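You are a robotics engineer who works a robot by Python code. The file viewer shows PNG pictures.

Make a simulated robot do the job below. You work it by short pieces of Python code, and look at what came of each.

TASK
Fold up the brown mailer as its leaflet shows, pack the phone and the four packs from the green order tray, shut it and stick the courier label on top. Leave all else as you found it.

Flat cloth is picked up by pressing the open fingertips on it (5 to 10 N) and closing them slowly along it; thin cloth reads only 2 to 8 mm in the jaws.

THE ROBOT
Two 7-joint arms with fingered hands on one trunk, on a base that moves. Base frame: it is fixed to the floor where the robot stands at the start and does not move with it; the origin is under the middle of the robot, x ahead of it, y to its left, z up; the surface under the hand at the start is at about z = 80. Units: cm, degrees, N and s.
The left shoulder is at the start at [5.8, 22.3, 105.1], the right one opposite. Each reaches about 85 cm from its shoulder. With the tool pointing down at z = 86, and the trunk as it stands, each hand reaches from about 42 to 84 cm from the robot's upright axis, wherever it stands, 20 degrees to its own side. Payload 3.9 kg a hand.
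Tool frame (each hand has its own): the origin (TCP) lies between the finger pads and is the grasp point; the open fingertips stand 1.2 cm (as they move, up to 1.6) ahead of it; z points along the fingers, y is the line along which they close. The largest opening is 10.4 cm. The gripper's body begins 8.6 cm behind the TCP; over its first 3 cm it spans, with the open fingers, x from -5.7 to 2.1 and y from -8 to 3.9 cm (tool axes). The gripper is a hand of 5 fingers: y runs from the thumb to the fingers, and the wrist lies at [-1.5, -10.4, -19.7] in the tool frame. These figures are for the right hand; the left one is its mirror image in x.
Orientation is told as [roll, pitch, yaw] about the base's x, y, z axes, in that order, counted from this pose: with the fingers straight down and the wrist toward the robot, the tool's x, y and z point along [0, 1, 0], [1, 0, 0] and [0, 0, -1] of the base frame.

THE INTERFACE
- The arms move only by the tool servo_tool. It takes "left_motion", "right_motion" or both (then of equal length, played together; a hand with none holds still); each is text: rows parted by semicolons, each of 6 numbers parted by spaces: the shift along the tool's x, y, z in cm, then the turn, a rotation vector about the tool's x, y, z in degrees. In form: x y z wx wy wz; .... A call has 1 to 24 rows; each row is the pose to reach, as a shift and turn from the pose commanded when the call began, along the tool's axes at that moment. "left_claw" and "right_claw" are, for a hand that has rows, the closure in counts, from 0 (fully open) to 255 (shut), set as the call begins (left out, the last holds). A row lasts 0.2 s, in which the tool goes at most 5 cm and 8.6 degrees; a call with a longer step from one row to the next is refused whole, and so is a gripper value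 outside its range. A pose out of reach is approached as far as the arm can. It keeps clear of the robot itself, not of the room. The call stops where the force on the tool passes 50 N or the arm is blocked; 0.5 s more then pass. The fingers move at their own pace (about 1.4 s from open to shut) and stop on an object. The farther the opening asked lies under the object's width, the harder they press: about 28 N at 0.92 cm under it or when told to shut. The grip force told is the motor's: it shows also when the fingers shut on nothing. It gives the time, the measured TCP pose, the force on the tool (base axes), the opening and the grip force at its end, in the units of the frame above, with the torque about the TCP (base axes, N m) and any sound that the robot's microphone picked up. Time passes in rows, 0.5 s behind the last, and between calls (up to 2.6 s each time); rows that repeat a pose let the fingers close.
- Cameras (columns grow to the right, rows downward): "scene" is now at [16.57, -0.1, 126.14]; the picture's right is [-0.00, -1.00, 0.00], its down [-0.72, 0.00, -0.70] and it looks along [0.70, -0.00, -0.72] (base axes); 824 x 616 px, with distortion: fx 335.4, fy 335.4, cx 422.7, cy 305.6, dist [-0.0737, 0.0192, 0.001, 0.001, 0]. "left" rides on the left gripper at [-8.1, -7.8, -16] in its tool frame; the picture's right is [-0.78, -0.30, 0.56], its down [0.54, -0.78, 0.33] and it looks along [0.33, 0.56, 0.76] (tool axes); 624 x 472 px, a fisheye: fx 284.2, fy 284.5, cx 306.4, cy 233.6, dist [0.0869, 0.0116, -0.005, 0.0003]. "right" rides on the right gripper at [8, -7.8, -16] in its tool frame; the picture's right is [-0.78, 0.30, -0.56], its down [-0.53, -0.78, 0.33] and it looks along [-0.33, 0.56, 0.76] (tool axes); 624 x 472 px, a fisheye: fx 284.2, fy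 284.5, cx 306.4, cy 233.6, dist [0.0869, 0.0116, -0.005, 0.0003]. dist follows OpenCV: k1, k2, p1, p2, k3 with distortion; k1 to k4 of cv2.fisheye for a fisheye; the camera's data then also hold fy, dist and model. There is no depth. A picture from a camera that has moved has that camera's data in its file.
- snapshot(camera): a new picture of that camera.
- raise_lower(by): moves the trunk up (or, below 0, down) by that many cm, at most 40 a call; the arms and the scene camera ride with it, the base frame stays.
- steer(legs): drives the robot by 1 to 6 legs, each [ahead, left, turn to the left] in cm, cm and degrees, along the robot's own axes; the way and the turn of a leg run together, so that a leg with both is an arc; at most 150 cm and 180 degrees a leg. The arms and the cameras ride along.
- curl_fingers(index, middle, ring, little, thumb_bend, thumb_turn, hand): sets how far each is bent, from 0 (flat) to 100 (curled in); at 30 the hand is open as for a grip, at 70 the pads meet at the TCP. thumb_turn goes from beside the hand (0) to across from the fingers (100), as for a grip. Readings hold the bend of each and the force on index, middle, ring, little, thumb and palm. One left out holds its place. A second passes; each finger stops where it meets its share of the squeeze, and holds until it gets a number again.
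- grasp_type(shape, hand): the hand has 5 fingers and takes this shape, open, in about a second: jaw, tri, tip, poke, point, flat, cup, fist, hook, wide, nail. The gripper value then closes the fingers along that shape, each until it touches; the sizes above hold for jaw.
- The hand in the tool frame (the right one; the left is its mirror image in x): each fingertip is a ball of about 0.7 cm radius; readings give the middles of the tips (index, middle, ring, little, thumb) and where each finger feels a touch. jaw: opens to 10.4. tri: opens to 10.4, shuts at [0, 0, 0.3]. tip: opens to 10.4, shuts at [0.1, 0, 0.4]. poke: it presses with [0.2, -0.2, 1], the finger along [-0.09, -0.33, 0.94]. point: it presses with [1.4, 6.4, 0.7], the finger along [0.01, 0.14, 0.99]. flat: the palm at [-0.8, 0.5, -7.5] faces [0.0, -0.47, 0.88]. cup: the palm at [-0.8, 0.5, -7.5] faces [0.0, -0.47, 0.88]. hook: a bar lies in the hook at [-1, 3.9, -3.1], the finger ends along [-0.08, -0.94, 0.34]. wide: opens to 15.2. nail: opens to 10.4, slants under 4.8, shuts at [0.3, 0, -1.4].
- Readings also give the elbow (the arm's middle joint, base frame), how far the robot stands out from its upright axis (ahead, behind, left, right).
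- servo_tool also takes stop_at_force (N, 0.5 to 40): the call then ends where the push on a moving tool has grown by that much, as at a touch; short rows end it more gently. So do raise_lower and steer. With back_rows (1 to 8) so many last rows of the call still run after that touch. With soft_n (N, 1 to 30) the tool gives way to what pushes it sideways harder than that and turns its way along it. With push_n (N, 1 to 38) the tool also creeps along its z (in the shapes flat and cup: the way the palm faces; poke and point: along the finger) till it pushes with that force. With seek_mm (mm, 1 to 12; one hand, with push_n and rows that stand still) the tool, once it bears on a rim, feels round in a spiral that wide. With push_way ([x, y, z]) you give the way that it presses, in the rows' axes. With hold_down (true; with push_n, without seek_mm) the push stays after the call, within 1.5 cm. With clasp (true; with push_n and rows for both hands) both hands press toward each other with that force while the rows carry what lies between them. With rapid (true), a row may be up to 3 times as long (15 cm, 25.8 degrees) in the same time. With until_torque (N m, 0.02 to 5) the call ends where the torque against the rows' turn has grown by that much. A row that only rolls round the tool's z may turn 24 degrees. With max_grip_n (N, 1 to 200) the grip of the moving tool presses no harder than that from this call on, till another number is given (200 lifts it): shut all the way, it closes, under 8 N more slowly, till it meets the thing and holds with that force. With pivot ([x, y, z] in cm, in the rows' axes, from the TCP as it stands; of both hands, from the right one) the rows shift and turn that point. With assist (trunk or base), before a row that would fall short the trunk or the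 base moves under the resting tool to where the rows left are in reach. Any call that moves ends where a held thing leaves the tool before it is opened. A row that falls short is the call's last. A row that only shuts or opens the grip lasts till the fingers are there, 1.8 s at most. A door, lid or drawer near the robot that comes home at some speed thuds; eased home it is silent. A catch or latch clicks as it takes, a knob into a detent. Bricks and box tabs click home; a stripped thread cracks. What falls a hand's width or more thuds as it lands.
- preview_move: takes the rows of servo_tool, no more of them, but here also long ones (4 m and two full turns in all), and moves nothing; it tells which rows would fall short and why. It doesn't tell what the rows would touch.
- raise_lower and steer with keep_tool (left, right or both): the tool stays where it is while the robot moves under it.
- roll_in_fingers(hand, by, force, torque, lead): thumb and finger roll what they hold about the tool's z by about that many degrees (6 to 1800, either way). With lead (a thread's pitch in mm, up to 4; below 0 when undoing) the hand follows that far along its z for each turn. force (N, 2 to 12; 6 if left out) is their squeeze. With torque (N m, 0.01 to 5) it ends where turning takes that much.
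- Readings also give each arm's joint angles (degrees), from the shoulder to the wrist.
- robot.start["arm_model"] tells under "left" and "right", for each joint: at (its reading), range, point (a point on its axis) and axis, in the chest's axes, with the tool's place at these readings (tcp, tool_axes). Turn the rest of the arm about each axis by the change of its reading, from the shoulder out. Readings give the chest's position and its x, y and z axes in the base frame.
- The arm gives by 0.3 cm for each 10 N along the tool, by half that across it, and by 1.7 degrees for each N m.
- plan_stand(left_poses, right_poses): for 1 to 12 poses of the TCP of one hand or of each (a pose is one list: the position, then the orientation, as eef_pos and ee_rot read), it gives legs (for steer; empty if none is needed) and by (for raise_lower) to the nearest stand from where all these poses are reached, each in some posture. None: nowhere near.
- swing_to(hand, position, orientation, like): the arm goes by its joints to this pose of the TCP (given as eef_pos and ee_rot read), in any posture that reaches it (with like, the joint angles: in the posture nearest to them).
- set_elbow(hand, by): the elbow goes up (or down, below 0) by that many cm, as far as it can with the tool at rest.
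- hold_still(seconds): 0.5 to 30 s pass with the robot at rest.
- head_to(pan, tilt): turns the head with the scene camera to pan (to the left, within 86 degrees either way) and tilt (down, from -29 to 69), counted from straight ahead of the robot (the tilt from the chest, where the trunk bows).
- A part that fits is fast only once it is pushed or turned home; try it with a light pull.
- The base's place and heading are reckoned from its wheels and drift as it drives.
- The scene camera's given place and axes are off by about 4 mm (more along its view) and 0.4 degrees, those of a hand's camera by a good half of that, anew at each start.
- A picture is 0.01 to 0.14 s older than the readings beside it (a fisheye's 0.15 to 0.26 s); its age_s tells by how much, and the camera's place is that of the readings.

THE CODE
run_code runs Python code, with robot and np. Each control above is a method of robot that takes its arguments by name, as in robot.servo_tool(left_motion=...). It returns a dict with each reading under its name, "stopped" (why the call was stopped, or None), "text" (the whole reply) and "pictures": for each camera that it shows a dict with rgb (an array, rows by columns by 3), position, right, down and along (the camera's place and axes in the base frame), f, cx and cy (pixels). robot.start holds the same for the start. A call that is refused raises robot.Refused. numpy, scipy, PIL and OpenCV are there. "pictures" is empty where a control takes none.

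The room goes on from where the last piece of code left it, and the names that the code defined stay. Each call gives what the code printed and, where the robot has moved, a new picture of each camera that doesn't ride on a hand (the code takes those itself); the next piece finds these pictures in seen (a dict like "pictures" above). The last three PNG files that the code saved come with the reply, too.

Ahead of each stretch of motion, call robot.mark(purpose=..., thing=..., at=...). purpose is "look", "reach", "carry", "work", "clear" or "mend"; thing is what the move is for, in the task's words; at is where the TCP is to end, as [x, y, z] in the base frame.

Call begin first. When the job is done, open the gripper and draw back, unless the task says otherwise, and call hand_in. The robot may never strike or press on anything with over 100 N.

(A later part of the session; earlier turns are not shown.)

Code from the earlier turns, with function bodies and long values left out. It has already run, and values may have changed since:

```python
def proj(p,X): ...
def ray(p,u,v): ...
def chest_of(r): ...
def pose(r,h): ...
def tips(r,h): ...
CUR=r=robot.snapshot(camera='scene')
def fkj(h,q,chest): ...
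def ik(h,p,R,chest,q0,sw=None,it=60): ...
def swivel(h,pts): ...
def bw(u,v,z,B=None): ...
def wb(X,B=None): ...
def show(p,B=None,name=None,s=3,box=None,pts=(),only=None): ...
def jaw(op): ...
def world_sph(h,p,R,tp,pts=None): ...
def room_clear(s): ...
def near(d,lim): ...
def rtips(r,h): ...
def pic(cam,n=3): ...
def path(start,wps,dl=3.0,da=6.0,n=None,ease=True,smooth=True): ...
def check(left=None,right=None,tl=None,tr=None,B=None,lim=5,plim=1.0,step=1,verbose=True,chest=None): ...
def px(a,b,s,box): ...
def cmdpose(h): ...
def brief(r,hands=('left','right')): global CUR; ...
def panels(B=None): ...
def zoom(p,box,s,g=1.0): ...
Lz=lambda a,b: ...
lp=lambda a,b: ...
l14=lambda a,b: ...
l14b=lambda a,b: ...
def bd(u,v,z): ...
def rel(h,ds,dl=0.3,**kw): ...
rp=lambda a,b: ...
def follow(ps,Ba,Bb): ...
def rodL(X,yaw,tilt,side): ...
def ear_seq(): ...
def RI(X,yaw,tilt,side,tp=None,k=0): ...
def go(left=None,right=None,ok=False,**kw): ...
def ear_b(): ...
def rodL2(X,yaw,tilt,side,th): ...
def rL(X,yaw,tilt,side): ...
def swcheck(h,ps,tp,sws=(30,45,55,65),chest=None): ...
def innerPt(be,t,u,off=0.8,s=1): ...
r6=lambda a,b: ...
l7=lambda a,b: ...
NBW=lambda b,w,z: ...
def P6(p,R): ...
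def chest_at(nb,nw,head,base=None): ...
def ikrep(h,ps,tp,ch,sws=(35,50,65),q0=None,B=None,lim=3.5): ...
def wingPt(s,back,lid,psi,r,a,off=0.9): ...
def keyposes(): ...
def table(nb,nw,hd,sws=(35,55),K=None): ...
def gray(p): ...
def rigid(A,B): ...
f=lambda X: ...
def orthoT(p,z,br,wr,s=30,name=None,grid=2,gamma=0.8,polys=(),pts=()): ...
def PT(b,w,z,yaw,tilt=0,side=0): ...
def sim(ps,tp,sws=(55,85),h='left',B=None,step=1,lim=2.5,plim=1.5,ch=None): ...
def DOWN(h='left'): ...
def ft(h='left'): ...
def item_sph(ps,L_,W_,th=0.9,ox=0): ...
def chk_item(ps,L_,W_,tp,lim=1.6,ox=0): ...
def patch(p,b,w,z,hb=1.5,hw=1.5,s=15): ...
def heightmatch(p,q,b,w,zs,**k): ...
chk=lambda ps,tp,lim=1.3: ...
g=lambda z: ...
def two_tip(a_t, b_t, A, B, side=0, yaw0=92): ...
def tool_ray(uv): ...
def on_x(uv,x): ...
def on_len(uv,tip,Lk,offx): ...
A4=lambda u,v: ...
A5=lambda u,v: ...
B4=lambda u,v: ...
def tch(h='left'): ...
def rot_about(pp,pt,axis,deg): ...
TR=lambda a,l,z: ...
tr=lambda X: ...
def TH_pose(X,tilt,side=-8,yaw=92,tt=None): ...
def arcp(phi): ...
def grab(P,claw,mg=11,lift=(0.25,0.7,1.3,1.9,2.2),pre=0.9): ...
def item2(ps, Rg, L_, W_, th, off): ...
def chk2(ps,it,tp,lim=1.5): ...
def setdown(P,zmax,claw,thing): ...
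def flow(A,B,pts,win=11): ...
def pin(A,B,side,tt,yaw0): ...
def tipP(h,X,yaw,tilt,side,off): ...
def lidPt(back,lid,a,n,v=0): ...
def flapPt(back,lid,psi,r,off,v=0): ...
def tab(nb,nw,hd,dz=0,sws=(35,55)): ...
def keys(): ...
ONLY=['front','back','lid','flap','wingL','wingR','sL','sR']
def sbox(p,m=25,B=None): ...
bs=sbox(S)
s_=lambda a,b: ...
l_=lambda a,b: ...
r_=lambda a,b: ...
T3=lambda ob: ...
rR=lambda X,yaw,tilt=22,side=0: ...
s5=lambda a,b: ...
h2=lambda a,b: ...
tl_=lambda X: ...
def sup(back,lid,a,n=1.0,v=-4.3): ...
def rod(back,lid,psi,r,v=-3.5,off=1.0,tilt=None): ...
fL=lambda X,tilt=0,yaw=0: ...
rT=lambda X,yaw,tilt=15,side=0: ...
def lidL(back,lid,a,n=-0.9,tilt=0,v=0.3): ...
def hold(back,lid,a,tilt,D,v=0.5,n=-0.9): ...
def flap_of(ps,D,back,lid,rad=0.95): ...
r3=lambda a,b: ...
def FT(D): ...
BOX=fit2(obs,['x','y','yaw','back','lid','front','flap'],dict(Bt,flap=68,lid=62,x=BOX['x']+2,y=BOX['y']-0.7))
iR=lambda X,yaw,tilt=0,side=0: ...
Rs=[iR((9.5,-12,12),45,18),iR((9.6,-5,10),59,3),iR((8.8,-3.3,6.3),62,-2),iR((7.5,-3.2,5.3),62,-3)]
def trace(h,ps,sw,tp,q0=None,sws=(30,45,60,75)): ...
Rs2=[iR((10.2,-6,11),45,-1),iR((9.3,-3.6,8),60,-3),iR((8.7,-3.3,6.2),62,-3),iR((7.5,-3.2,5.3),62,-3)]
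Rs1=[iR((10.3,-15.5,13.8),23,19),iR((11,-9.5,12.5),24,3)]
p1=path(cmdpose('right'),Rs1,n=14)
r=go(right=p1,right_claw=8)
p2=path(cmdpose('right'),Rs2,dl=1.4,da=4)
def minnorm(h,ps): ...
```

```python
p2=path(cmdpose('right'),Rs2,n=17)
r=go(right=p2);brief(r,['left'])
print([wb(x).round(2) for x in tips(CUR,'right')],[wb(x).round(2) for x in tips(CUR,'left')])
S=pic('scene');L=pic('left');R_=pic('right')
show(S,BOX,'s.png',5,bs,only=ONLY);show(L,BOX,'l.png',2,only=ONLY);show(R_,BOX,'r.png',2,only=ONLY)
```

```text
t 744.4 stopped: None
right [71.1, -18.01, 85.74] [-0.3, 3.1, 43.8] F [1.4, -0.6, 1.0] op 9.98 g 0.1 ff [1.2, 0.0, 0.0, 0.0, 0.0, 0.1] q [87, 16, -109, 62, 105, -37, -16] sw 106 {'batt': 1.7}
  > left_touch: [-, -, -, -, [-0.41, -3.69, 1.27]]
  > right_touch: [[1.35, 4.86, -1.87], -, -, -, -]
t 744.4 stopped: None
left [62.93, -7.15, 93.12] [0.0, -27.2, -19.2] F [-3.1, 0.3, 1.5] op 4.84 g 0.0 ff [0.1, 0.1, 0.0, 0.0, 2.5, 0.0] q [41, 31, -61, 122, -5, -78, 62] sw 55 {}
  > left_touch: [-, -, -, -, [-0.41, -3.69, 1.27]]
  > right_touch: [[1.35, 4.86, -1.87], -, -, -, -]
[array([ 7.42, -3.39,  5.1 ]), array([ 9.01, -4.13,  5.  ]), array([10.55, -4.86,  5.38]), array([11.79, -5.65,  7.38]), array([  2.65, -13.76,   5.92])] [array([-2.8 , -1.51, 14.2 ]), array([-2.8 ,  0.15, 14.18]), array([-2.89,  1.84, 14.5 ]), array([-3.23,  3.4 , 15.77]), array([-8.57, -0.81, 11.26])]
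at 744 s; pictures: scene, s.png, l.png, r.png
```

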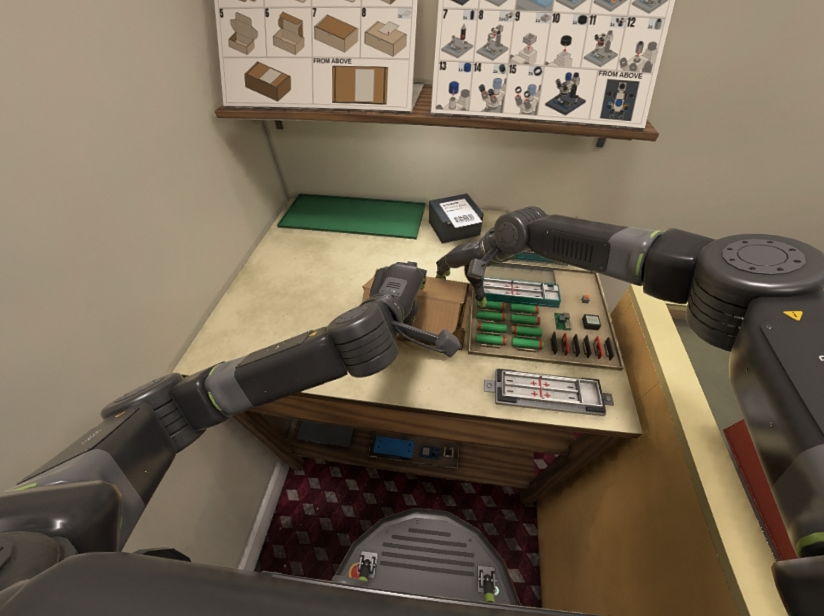

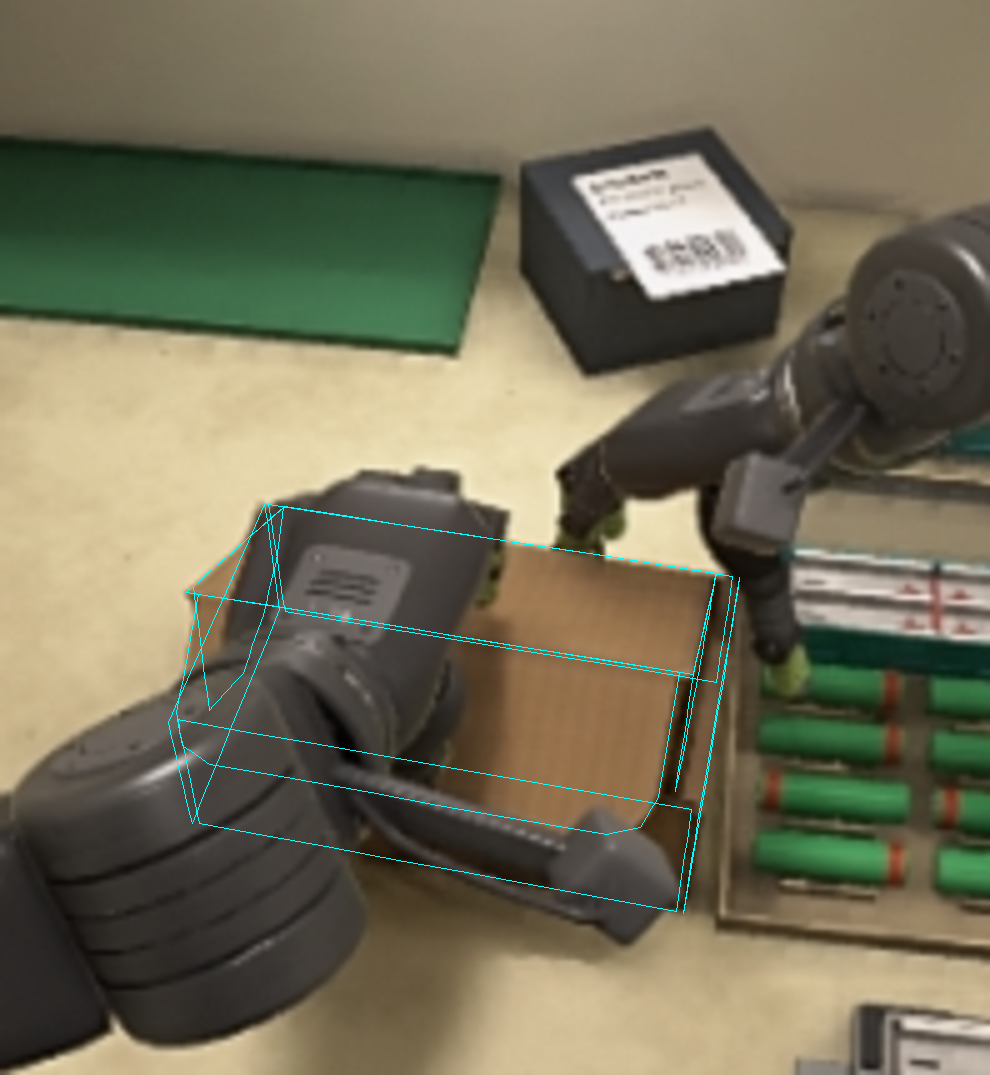

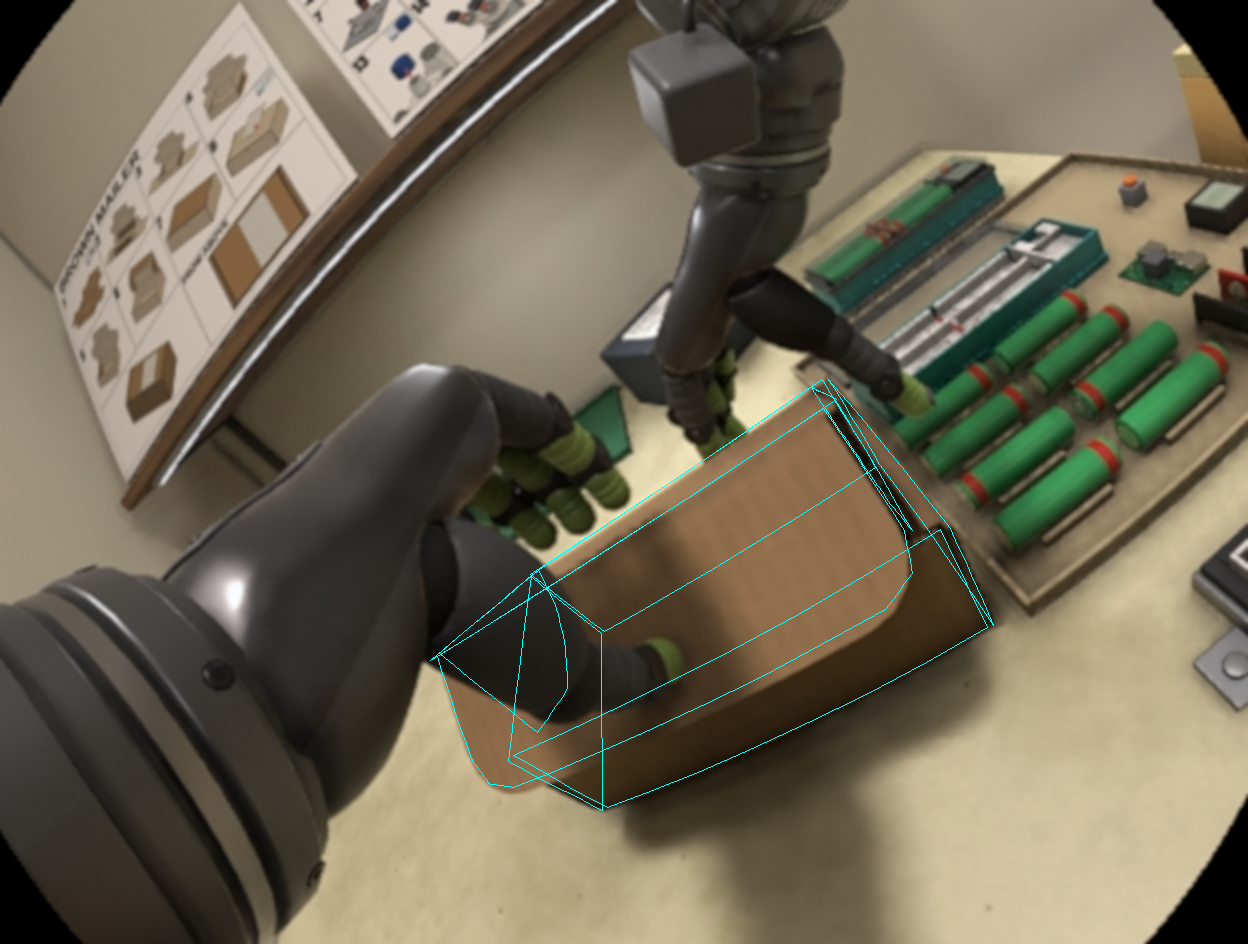

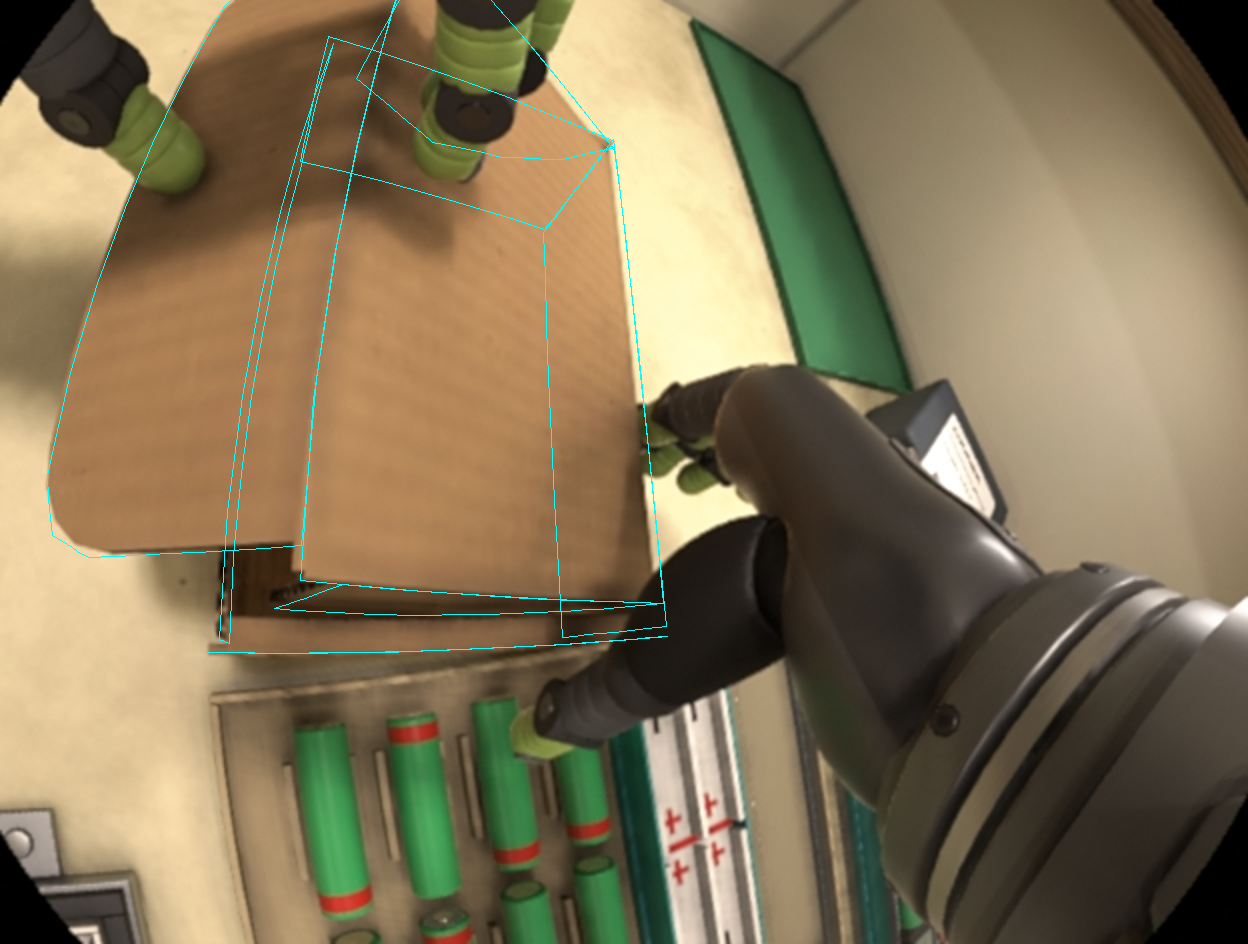

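```python
TT=rtips(CUR,'left')[4];R_L=cmdpose('left')[1]
def thumb(back,al,psi,r,rad=0.9,v=-0.8,R=None):
    R=R_L if R is None else R;X=flapPt(back,180-al-back,psi,r,rad,v);return (bw(*X)-R@(TT*[-1,1,1]),R)
BK=92.2
for al,psi,r_r in [(28,65,4.2),(31,80,4.05),(32,93,3.9),(31,101,3.8)]: print(flapPt(BK,180-al-BK,psi,r_r,0.9).round(2),flapPt(BK,180-al-BK,psi,6.3,0).round(2))
print(wb(cmdpose('left')[0]+R_L@(TT*[-1,1,1])))
Lc=[thumb(BK,31,80,4.05),thumb(BK,32,93,3.9),thumb(BK,31,101,3.8)]
robot.mark(purpose='work',thing='brown mailer (tuck the flap in)',at=Lc[-1][0].round(1).tolist())
r=go(left=path(cmdpose('left'),Lc,n=7),ok=True);brief(r,['right'])
print([wb(x).round(2) for x in tips(CUR,'left')],CUR['left_fingertips'])
S=pic('scene');L=pic('left');R_=pic('right');Bt=dict(BOX,back=BK,lid=180-31-BK,flap=101)
show(L,Bt,'l.png',2,only=ONLY);show(R_,Bt,'r.png',3,(0,0,380,380),only=ONLY);zoom(R_,(40,170,220,350),6,0.7).save('z.png')
```

```text
[-8.65  0.   11.43] [-9.79  0.    9.45]
[-7.77  0.   11.34] [-8.57  0.    9.05]
[-7.    0.   11.01] [-7.38  0.    8.48]
[-6.58  0.   10.54] [-6.59  0.    7.89]
[-8.48035476 -0.79299468 11.17247987]
t 746.4 stopped: None
left [64.52, -7.58, 92.51] [0.0, -27.0, -19.3] F [-4.0, 1.8, 1.6] op 4.93 g 0.2 ff [0.0, 0.0, 0.0, 0.1, 4.9, 0.0] q [42, 30, -60, 118, -4, -75, 62] sw 54 {}
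  > left_touch: [-, -, -, -, [0.1, -3.07, 0.76]]
  > right_touch: [[1.17, 4.47, -1.7], -, -, -, -]
t 746.4 stopped: None
right [71.37, -17.79, 85.87] [-0.2, 2.9, 43.3] F [6.1, 1.5, -0.1] op 9.98 g 0.0 ff [5.0, 0.1, 0.1, 0.0, 0.0, 0.0] q [88, 16, -109, 62, 105, -37, -15] sw 106 {'batt': 1.8}
  > left_touch: [-, -, -, -, [0.1, -3.07, 0.76]]
  > right_touch: [[1.17, 4.47, -1.7], -, -, -, -]
[array([-1.15, -1.43, 13.58]), array([-1.15,  0.23, 13.56]), array([-1.23,  1.92, 13.88]), array([-1.57,  3.48, 15.15]), array([-6.94, -0.67, 10.79])] [[-0.61, 3.16, 0.41], [1.05, 3.12, 0.41], [2.74, 3.16, 0.07], [4.29, 3.4, -1.23], [0.02, -3.28, 0.26]]
at 746 s; pictures: scene, l.png, r.png, z.png
```

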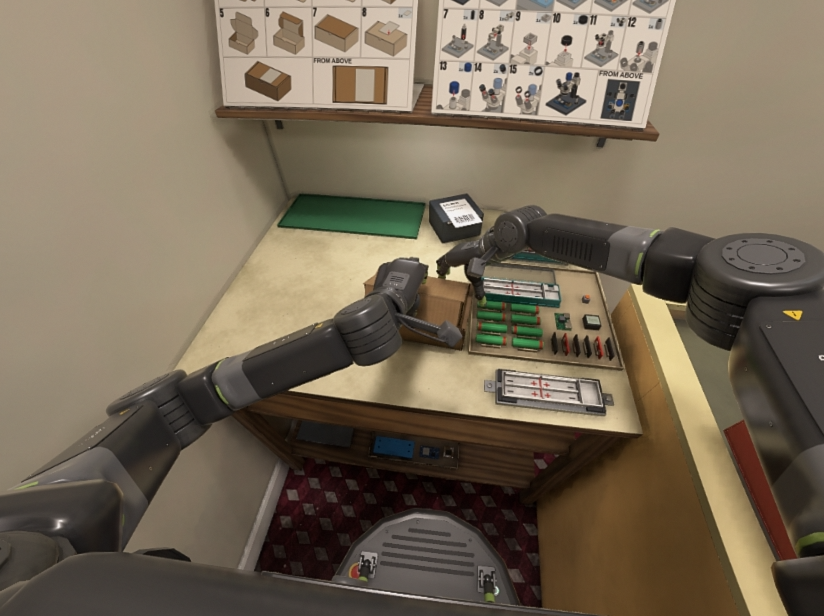

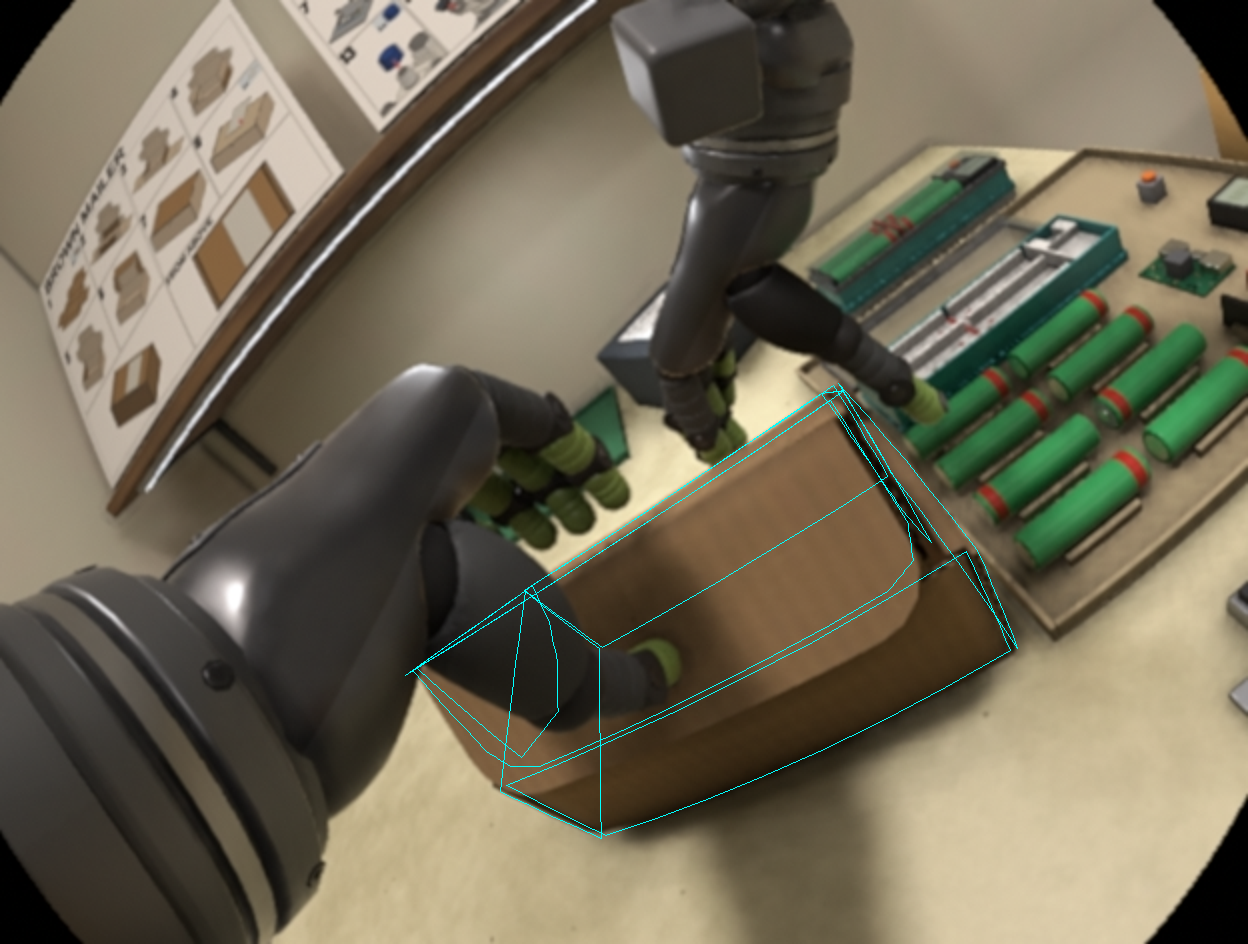

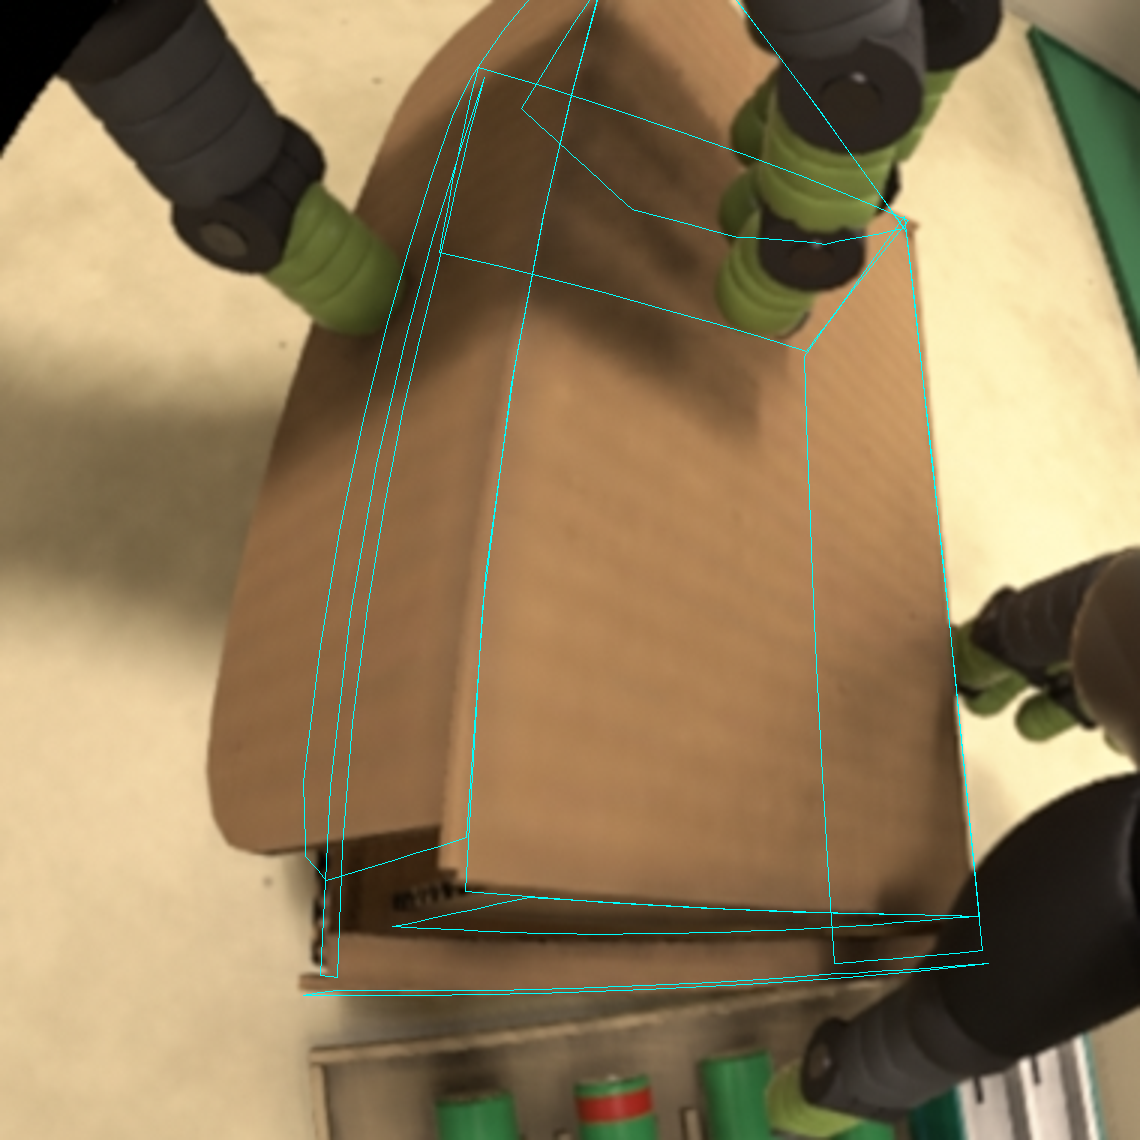

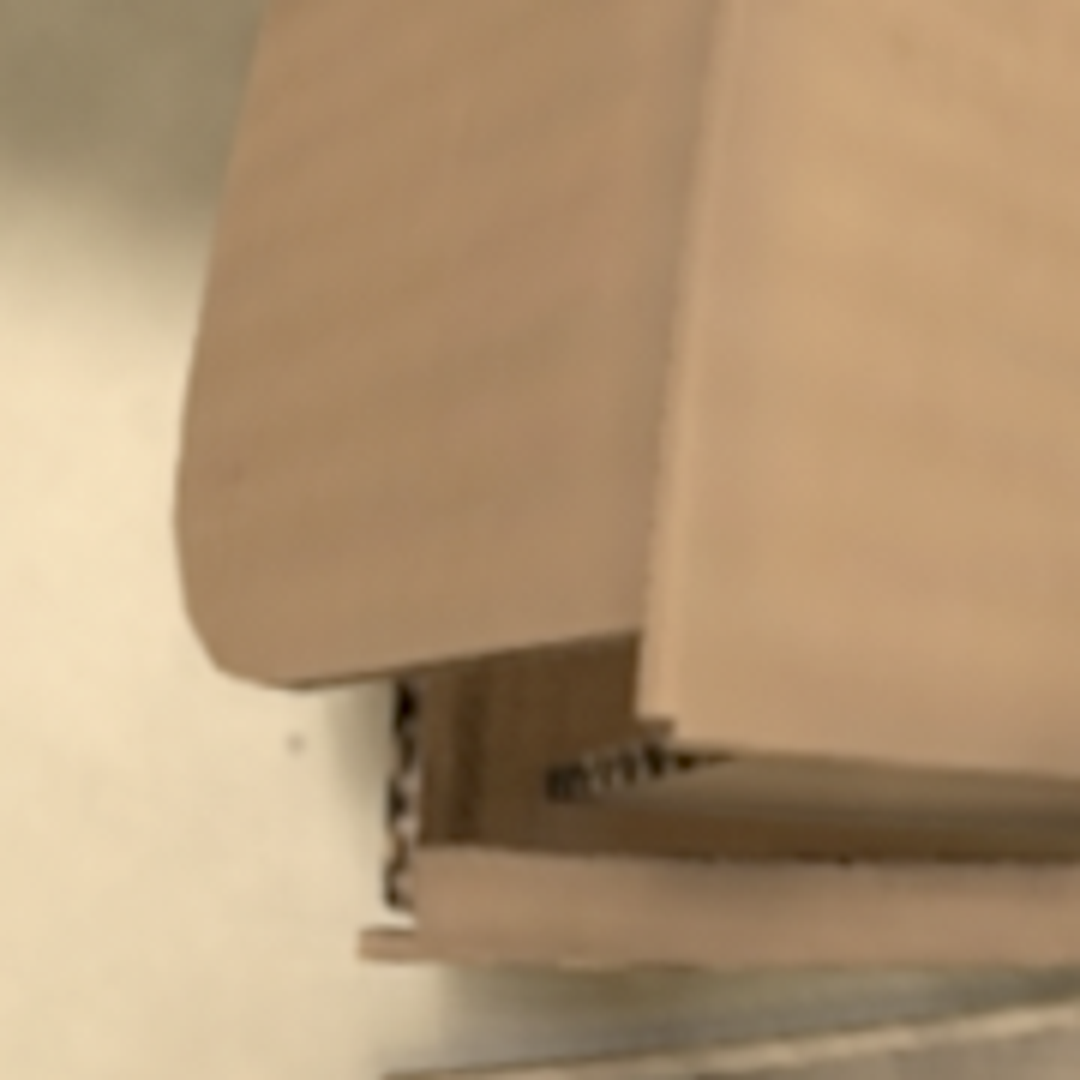

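```python
z6=lambda a,b:px(a,b,6,(40,170))
def onplane(p,uv,axis,val):
    c=wb(np.array(p['position']));d=wb(np.array(p['position'])+ray(p,*uv))-c;return c+d*(val-c[axis])/d[axis]
print('cam',wb(np.array(R_['position'])),wb(np.array(L['position'])))
print('wall top outer/inner',onplane(R_,z6(388,760),2,6.95).round(2),onplane(R_,z6(424,760),2,6.95).round(2))
print('side wall inner',onplane(R_,z6(700,858),2,7.3).round(2))
print('lid corner',T3([(R_,z6(655,722)),(L,h2(846,408))])[0].round(2),wb(T3([(R_,z6(655,722)),(L,h2(846,408))])[0]).round(2))
print('flap corner',wb(T3([(R_,z6(222,668)),(L,h2(908,618))])[0]).round(2))
for al in (26,27,28,29):
  for psi in (84,88,92):
    B=dict(BOX,back=BK,lid=180-al-BK,flap=psi);P=panels(B)
    e=lambda p,k:np.array([proj(p,P['flap'][4]*t+P['flap'][5]*(1-t))[0] for t in np.linspace(0,1,60)])
    dist=lambda p,uv:np.linalg.norm(e(p,0)-uv,axis=1).min()
    print(al,psi,'R edge',dist(R_,r3(240,580)).round(1),'L edge',dist(L,h2(750,702)).round(1),'corner',(proj(R_,P['lid'][3])[0]-z6(655,722)).round(1),(proj(L,P['lid'][3])[0]-h2(846,408)).round(1),flapPt(BK,180-al-BK,psi,6.3,0).round(2))
zoom(L,(380,170,540,340),6,0.6).save('z.png')
```

```text
cam [ -5.00332855 -10.54502269  22.13      ] [-18.57281876  -8.33429082  23.14      ]
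wall top outer/inner [-6.4  -9.14  6.95] [-6.12 -9.13  6.95]
side wall inner [-3.91 -9.88  7.3 ]
lid corner [ 61.39 -15.77  93.38] [-4.58 -9.51 13.38]
flap corner [-7.63 -8.15  7.45]
26 84 R edge 3.4 L edge 8.8 corner [-13.5   9.5] [9.8 6.9] [-8.29  0.    7.52]
26 88 R edge 5.1 L edge 5.7 corner [-13.5   9.5] [9.8 6.9] [-7.91  0.    7.3 ]
26 92 R edge 13.6 L edge 2.7 corner [-13.5   9.5] [9.8 6.9] [-7.51  0.    7.1 ]
27 84 R edge 5.1 L edge 6.6 corner [-10.1   9. ] [7.8 3.8] [-8.29  0.    7.77]
27 88 R edge 4.3 L edge 3.7 corner [-10.1   9. ] [7.8 3.8] [-7.91  0.    7.54]
27 92 R edge 12.7 L edge 1.6 corner [-10.1   9. ] [7.8 3.8] [-7.52  0.    7.34]
28 84 R edge 5.5 L edge 4.2 corner [-6.5  8.5] [5.7 0.6] [-8.28  0.    8.02]
28 88 R edge 3.6 L edge 2.0 corner [-6.5  8.5] [5.7 0.6] [-7.9   0.    7.79]
28 92 R edge 12.0 L edge 1.6 corner [-6.5  8.5] [5.7 0.6] [-7.52  0.    7.58]
29 84 R edge 6.7 L edge 1.9 corner [-2.6  8. ] [ 3.6 -2.5] [-8.27  0.    8.27]
29 88 R edge 2.3 L edge 1.6 corner [-2.6  8. ] [ 3.6 -2.5] [-7.9   0.    8.03]
29 92 R edge 11.1 L edge 3.7 corner [-2.6  8. ] [ 3.6 -2.5] [-7.51  0.    7.82]
at 746 s; pictures: z.png
```

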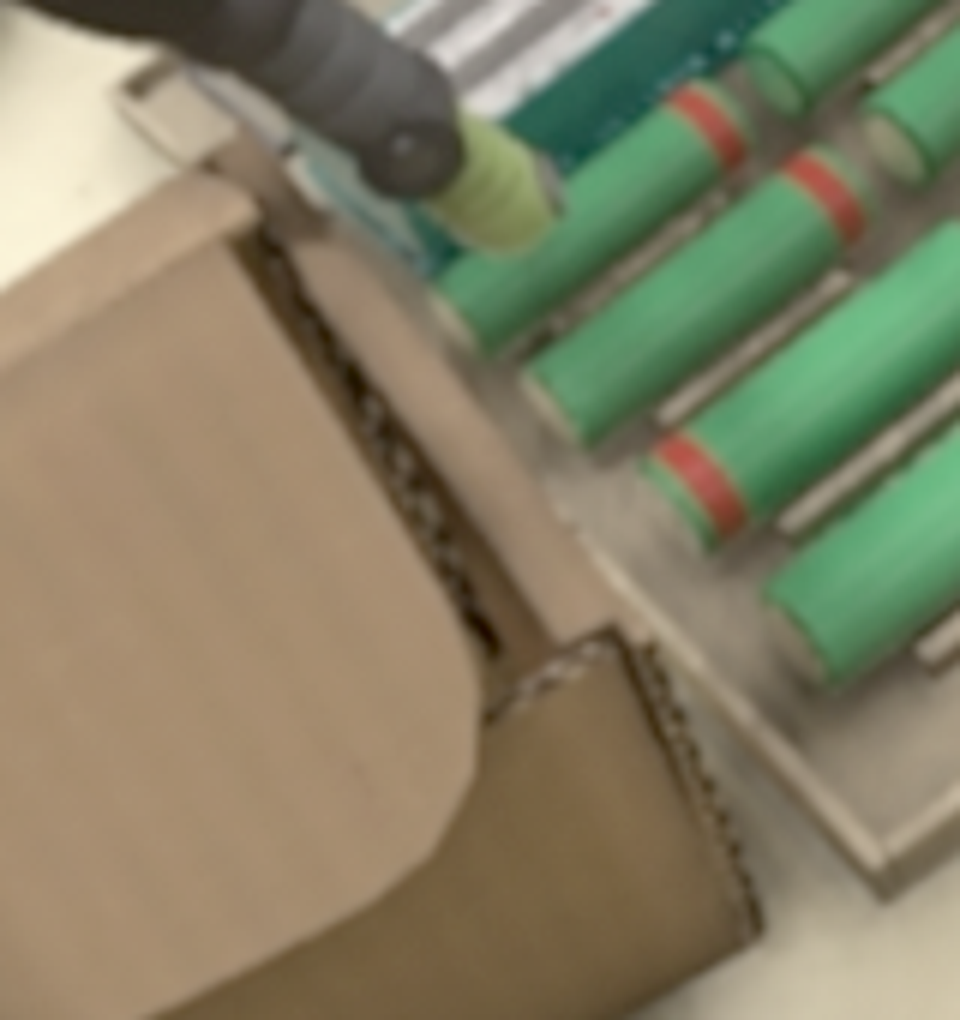

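```python
p0=cmdpose('left');tg=(p0[0]+bd(0.98,0,-0.12),p0[1])
r=go(left=path(p0,[tg],n=4),ok=True);brief(r,['right'])
print([wb(x).round(2) for x in tips(CUR,'left')][4],CUR['left_fingertips'][4])
L=pic('left');R_=pic('right');zoom(R_,(40,170,220,350),6,0.7).save('z.png');zoom(L,(230,170,540,430),4,0.6).save('l.png')
```

```text
t 747.8 stopped: None
left [65.48, -7.93, 92.23] [0.1, -27.1, -19.1] F [-4.1, 2.1, 2.6] op 4.88 g 0.0 ff [0.0, 0.0, 0.0, 0.0, 5.1, 0.0] q [43, 30, -60, 116, -4, -74, 61] sw 54 {}
  > left_touch: [-, -, -, -, [0.0, -2.82, 0.7]]
  > right_touch: [[1.26, 4.35, -1.72], -, -, -, -]
t 747.8 stopped: None
right [71.38, -17.8, 85.89] [-0.3, 3.1, 43.4] F [6.1, 0.5, 0.1] op 9.99 g 0.1 ff [5.5, 0.0, 0.0, 0.0, 0.0, 0.0] q [88, 16, -109, 62, 105, -37, -15] sw 106 {'batt': 1.8}
  > left_touch: [-, -, -, -, [0.0, -2.82, 0.7]]
  > right_touch: [[1.26, 4.35, -1.72], -, -, -, -]
[-5.79 -0.7  10.48] [0.04, -3.18, 0.34]
at 748 s; pictures: scene, z.png, l.png
```

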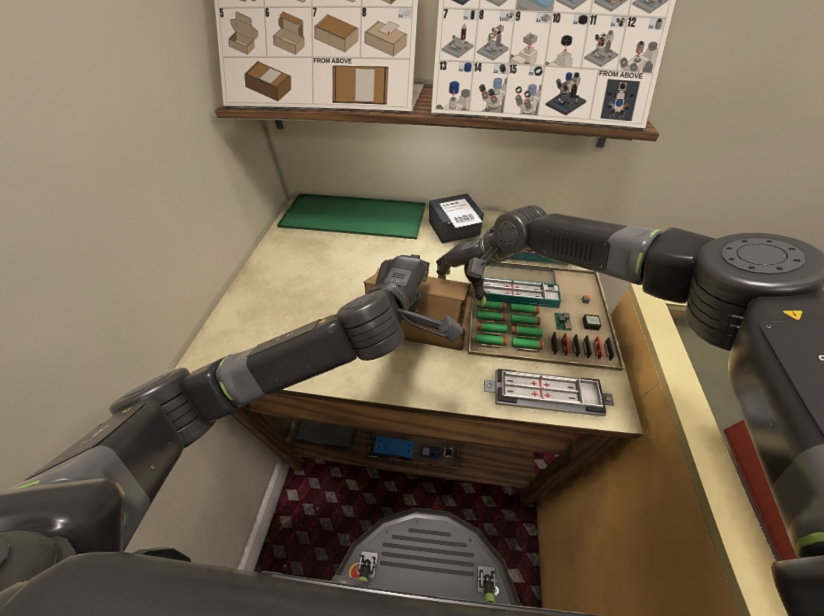

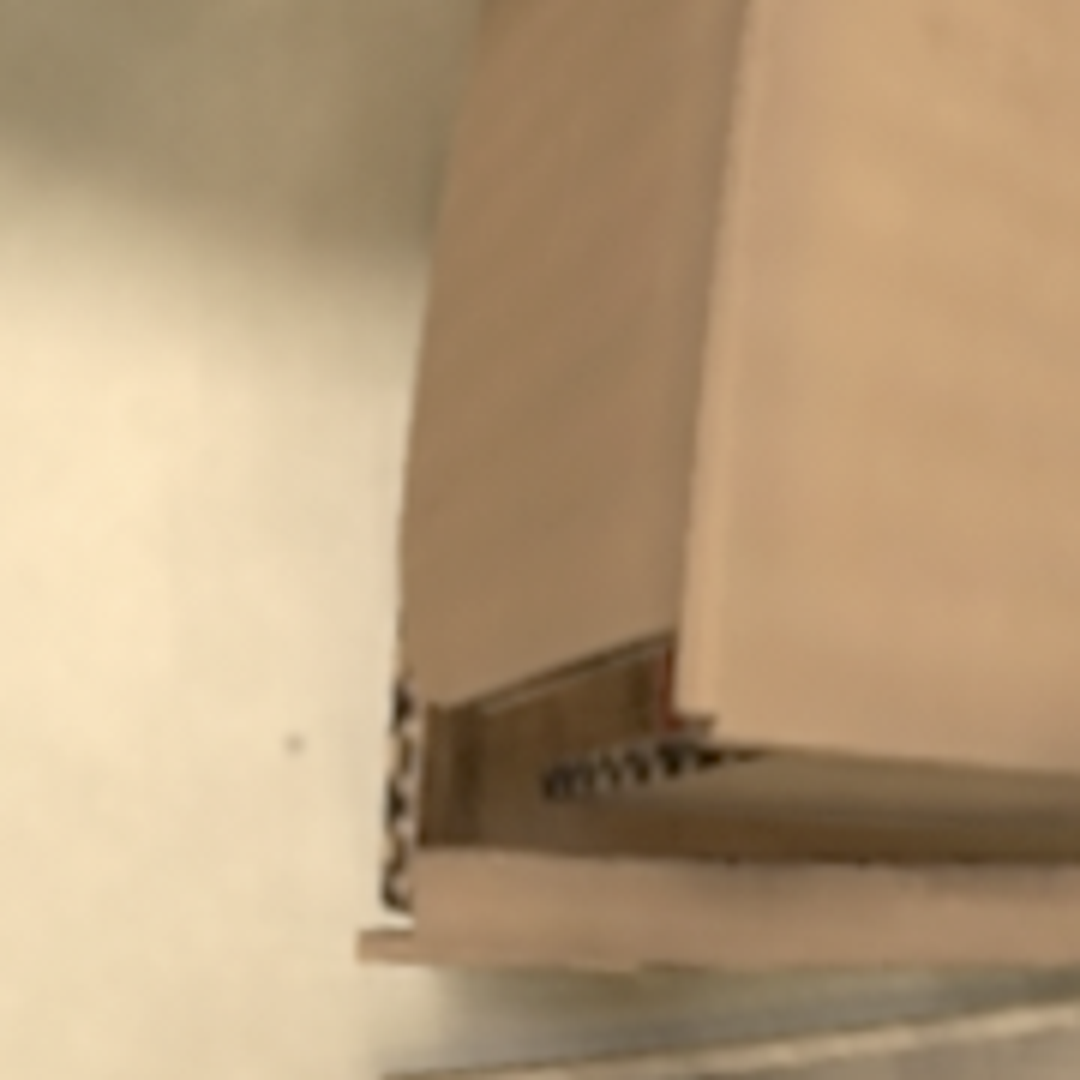

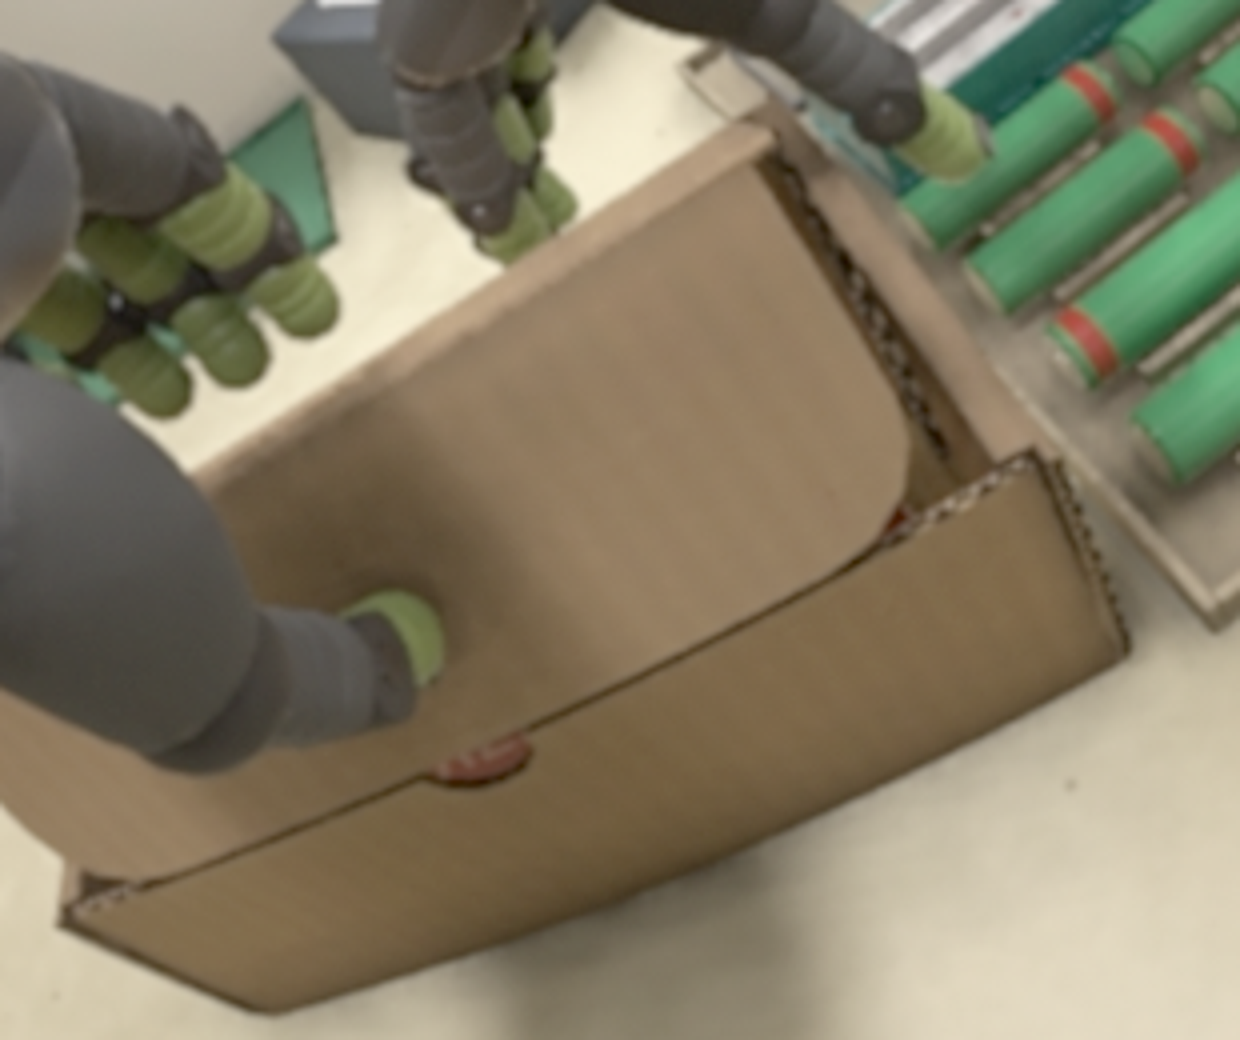

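```python
p0=cmdpose('left');tg=(p0[0]+bd(0.3,0,0.0),p0[1])
r=go(left=path(p0,[tg],n=2),ok=True);brief(r,['right'])
print([wb(x).round(2) for x in tips(CUR,'left')][4],CUR['left_fingertips'][4])
L=pic('left');R_=pic('right');zoom(R_,(60,20,260,350),4,0.7).save('z.png');zoom(L,(230,170,540,430),4,0.6).save('l.png')
```

```text
t 748.8 stopped: None
left [65.71, -7.96, 92.3] [0.0, -27.1, -19.1] F [-3.5, 1.7, 1.3] op 4.92 g 0.1 ff [0.1, 0.1, 0.0, 0.0, 5.0, 0.0] q [43, 29, -60, 115, -3, -73, 61] sw 54 {}
  > left_touch: [-, -, -, -, [0.01, -2.77, 0.73]]
  > right_touch: [[1.15, 3.95, -1.5], -, -, -, -]
t 748.8 stopped: None
right [71.46, -17.82, 85.85] [-0.3, 2.8, 43.2] F [7.7, 1.6, 1.1] op 10.19 g 0.1 ff [6.1, 0.1, 0.0, 0.0, 0.0, 0.0] q [88, 16, -109, 62, 105, -37, -15] sw 106 {'batt': 1.8}
  > left_touch: [-, -, -, -, [0.01, -2.77, 0.73]]
  > right_touch: [[1.15, 3.95, -1.5], -, -, -, -]
[-5.67 -0.7  10.53] [0.0, -3.28, 0.31]
at 749 s; pictures: scene, z.png, l.png
```

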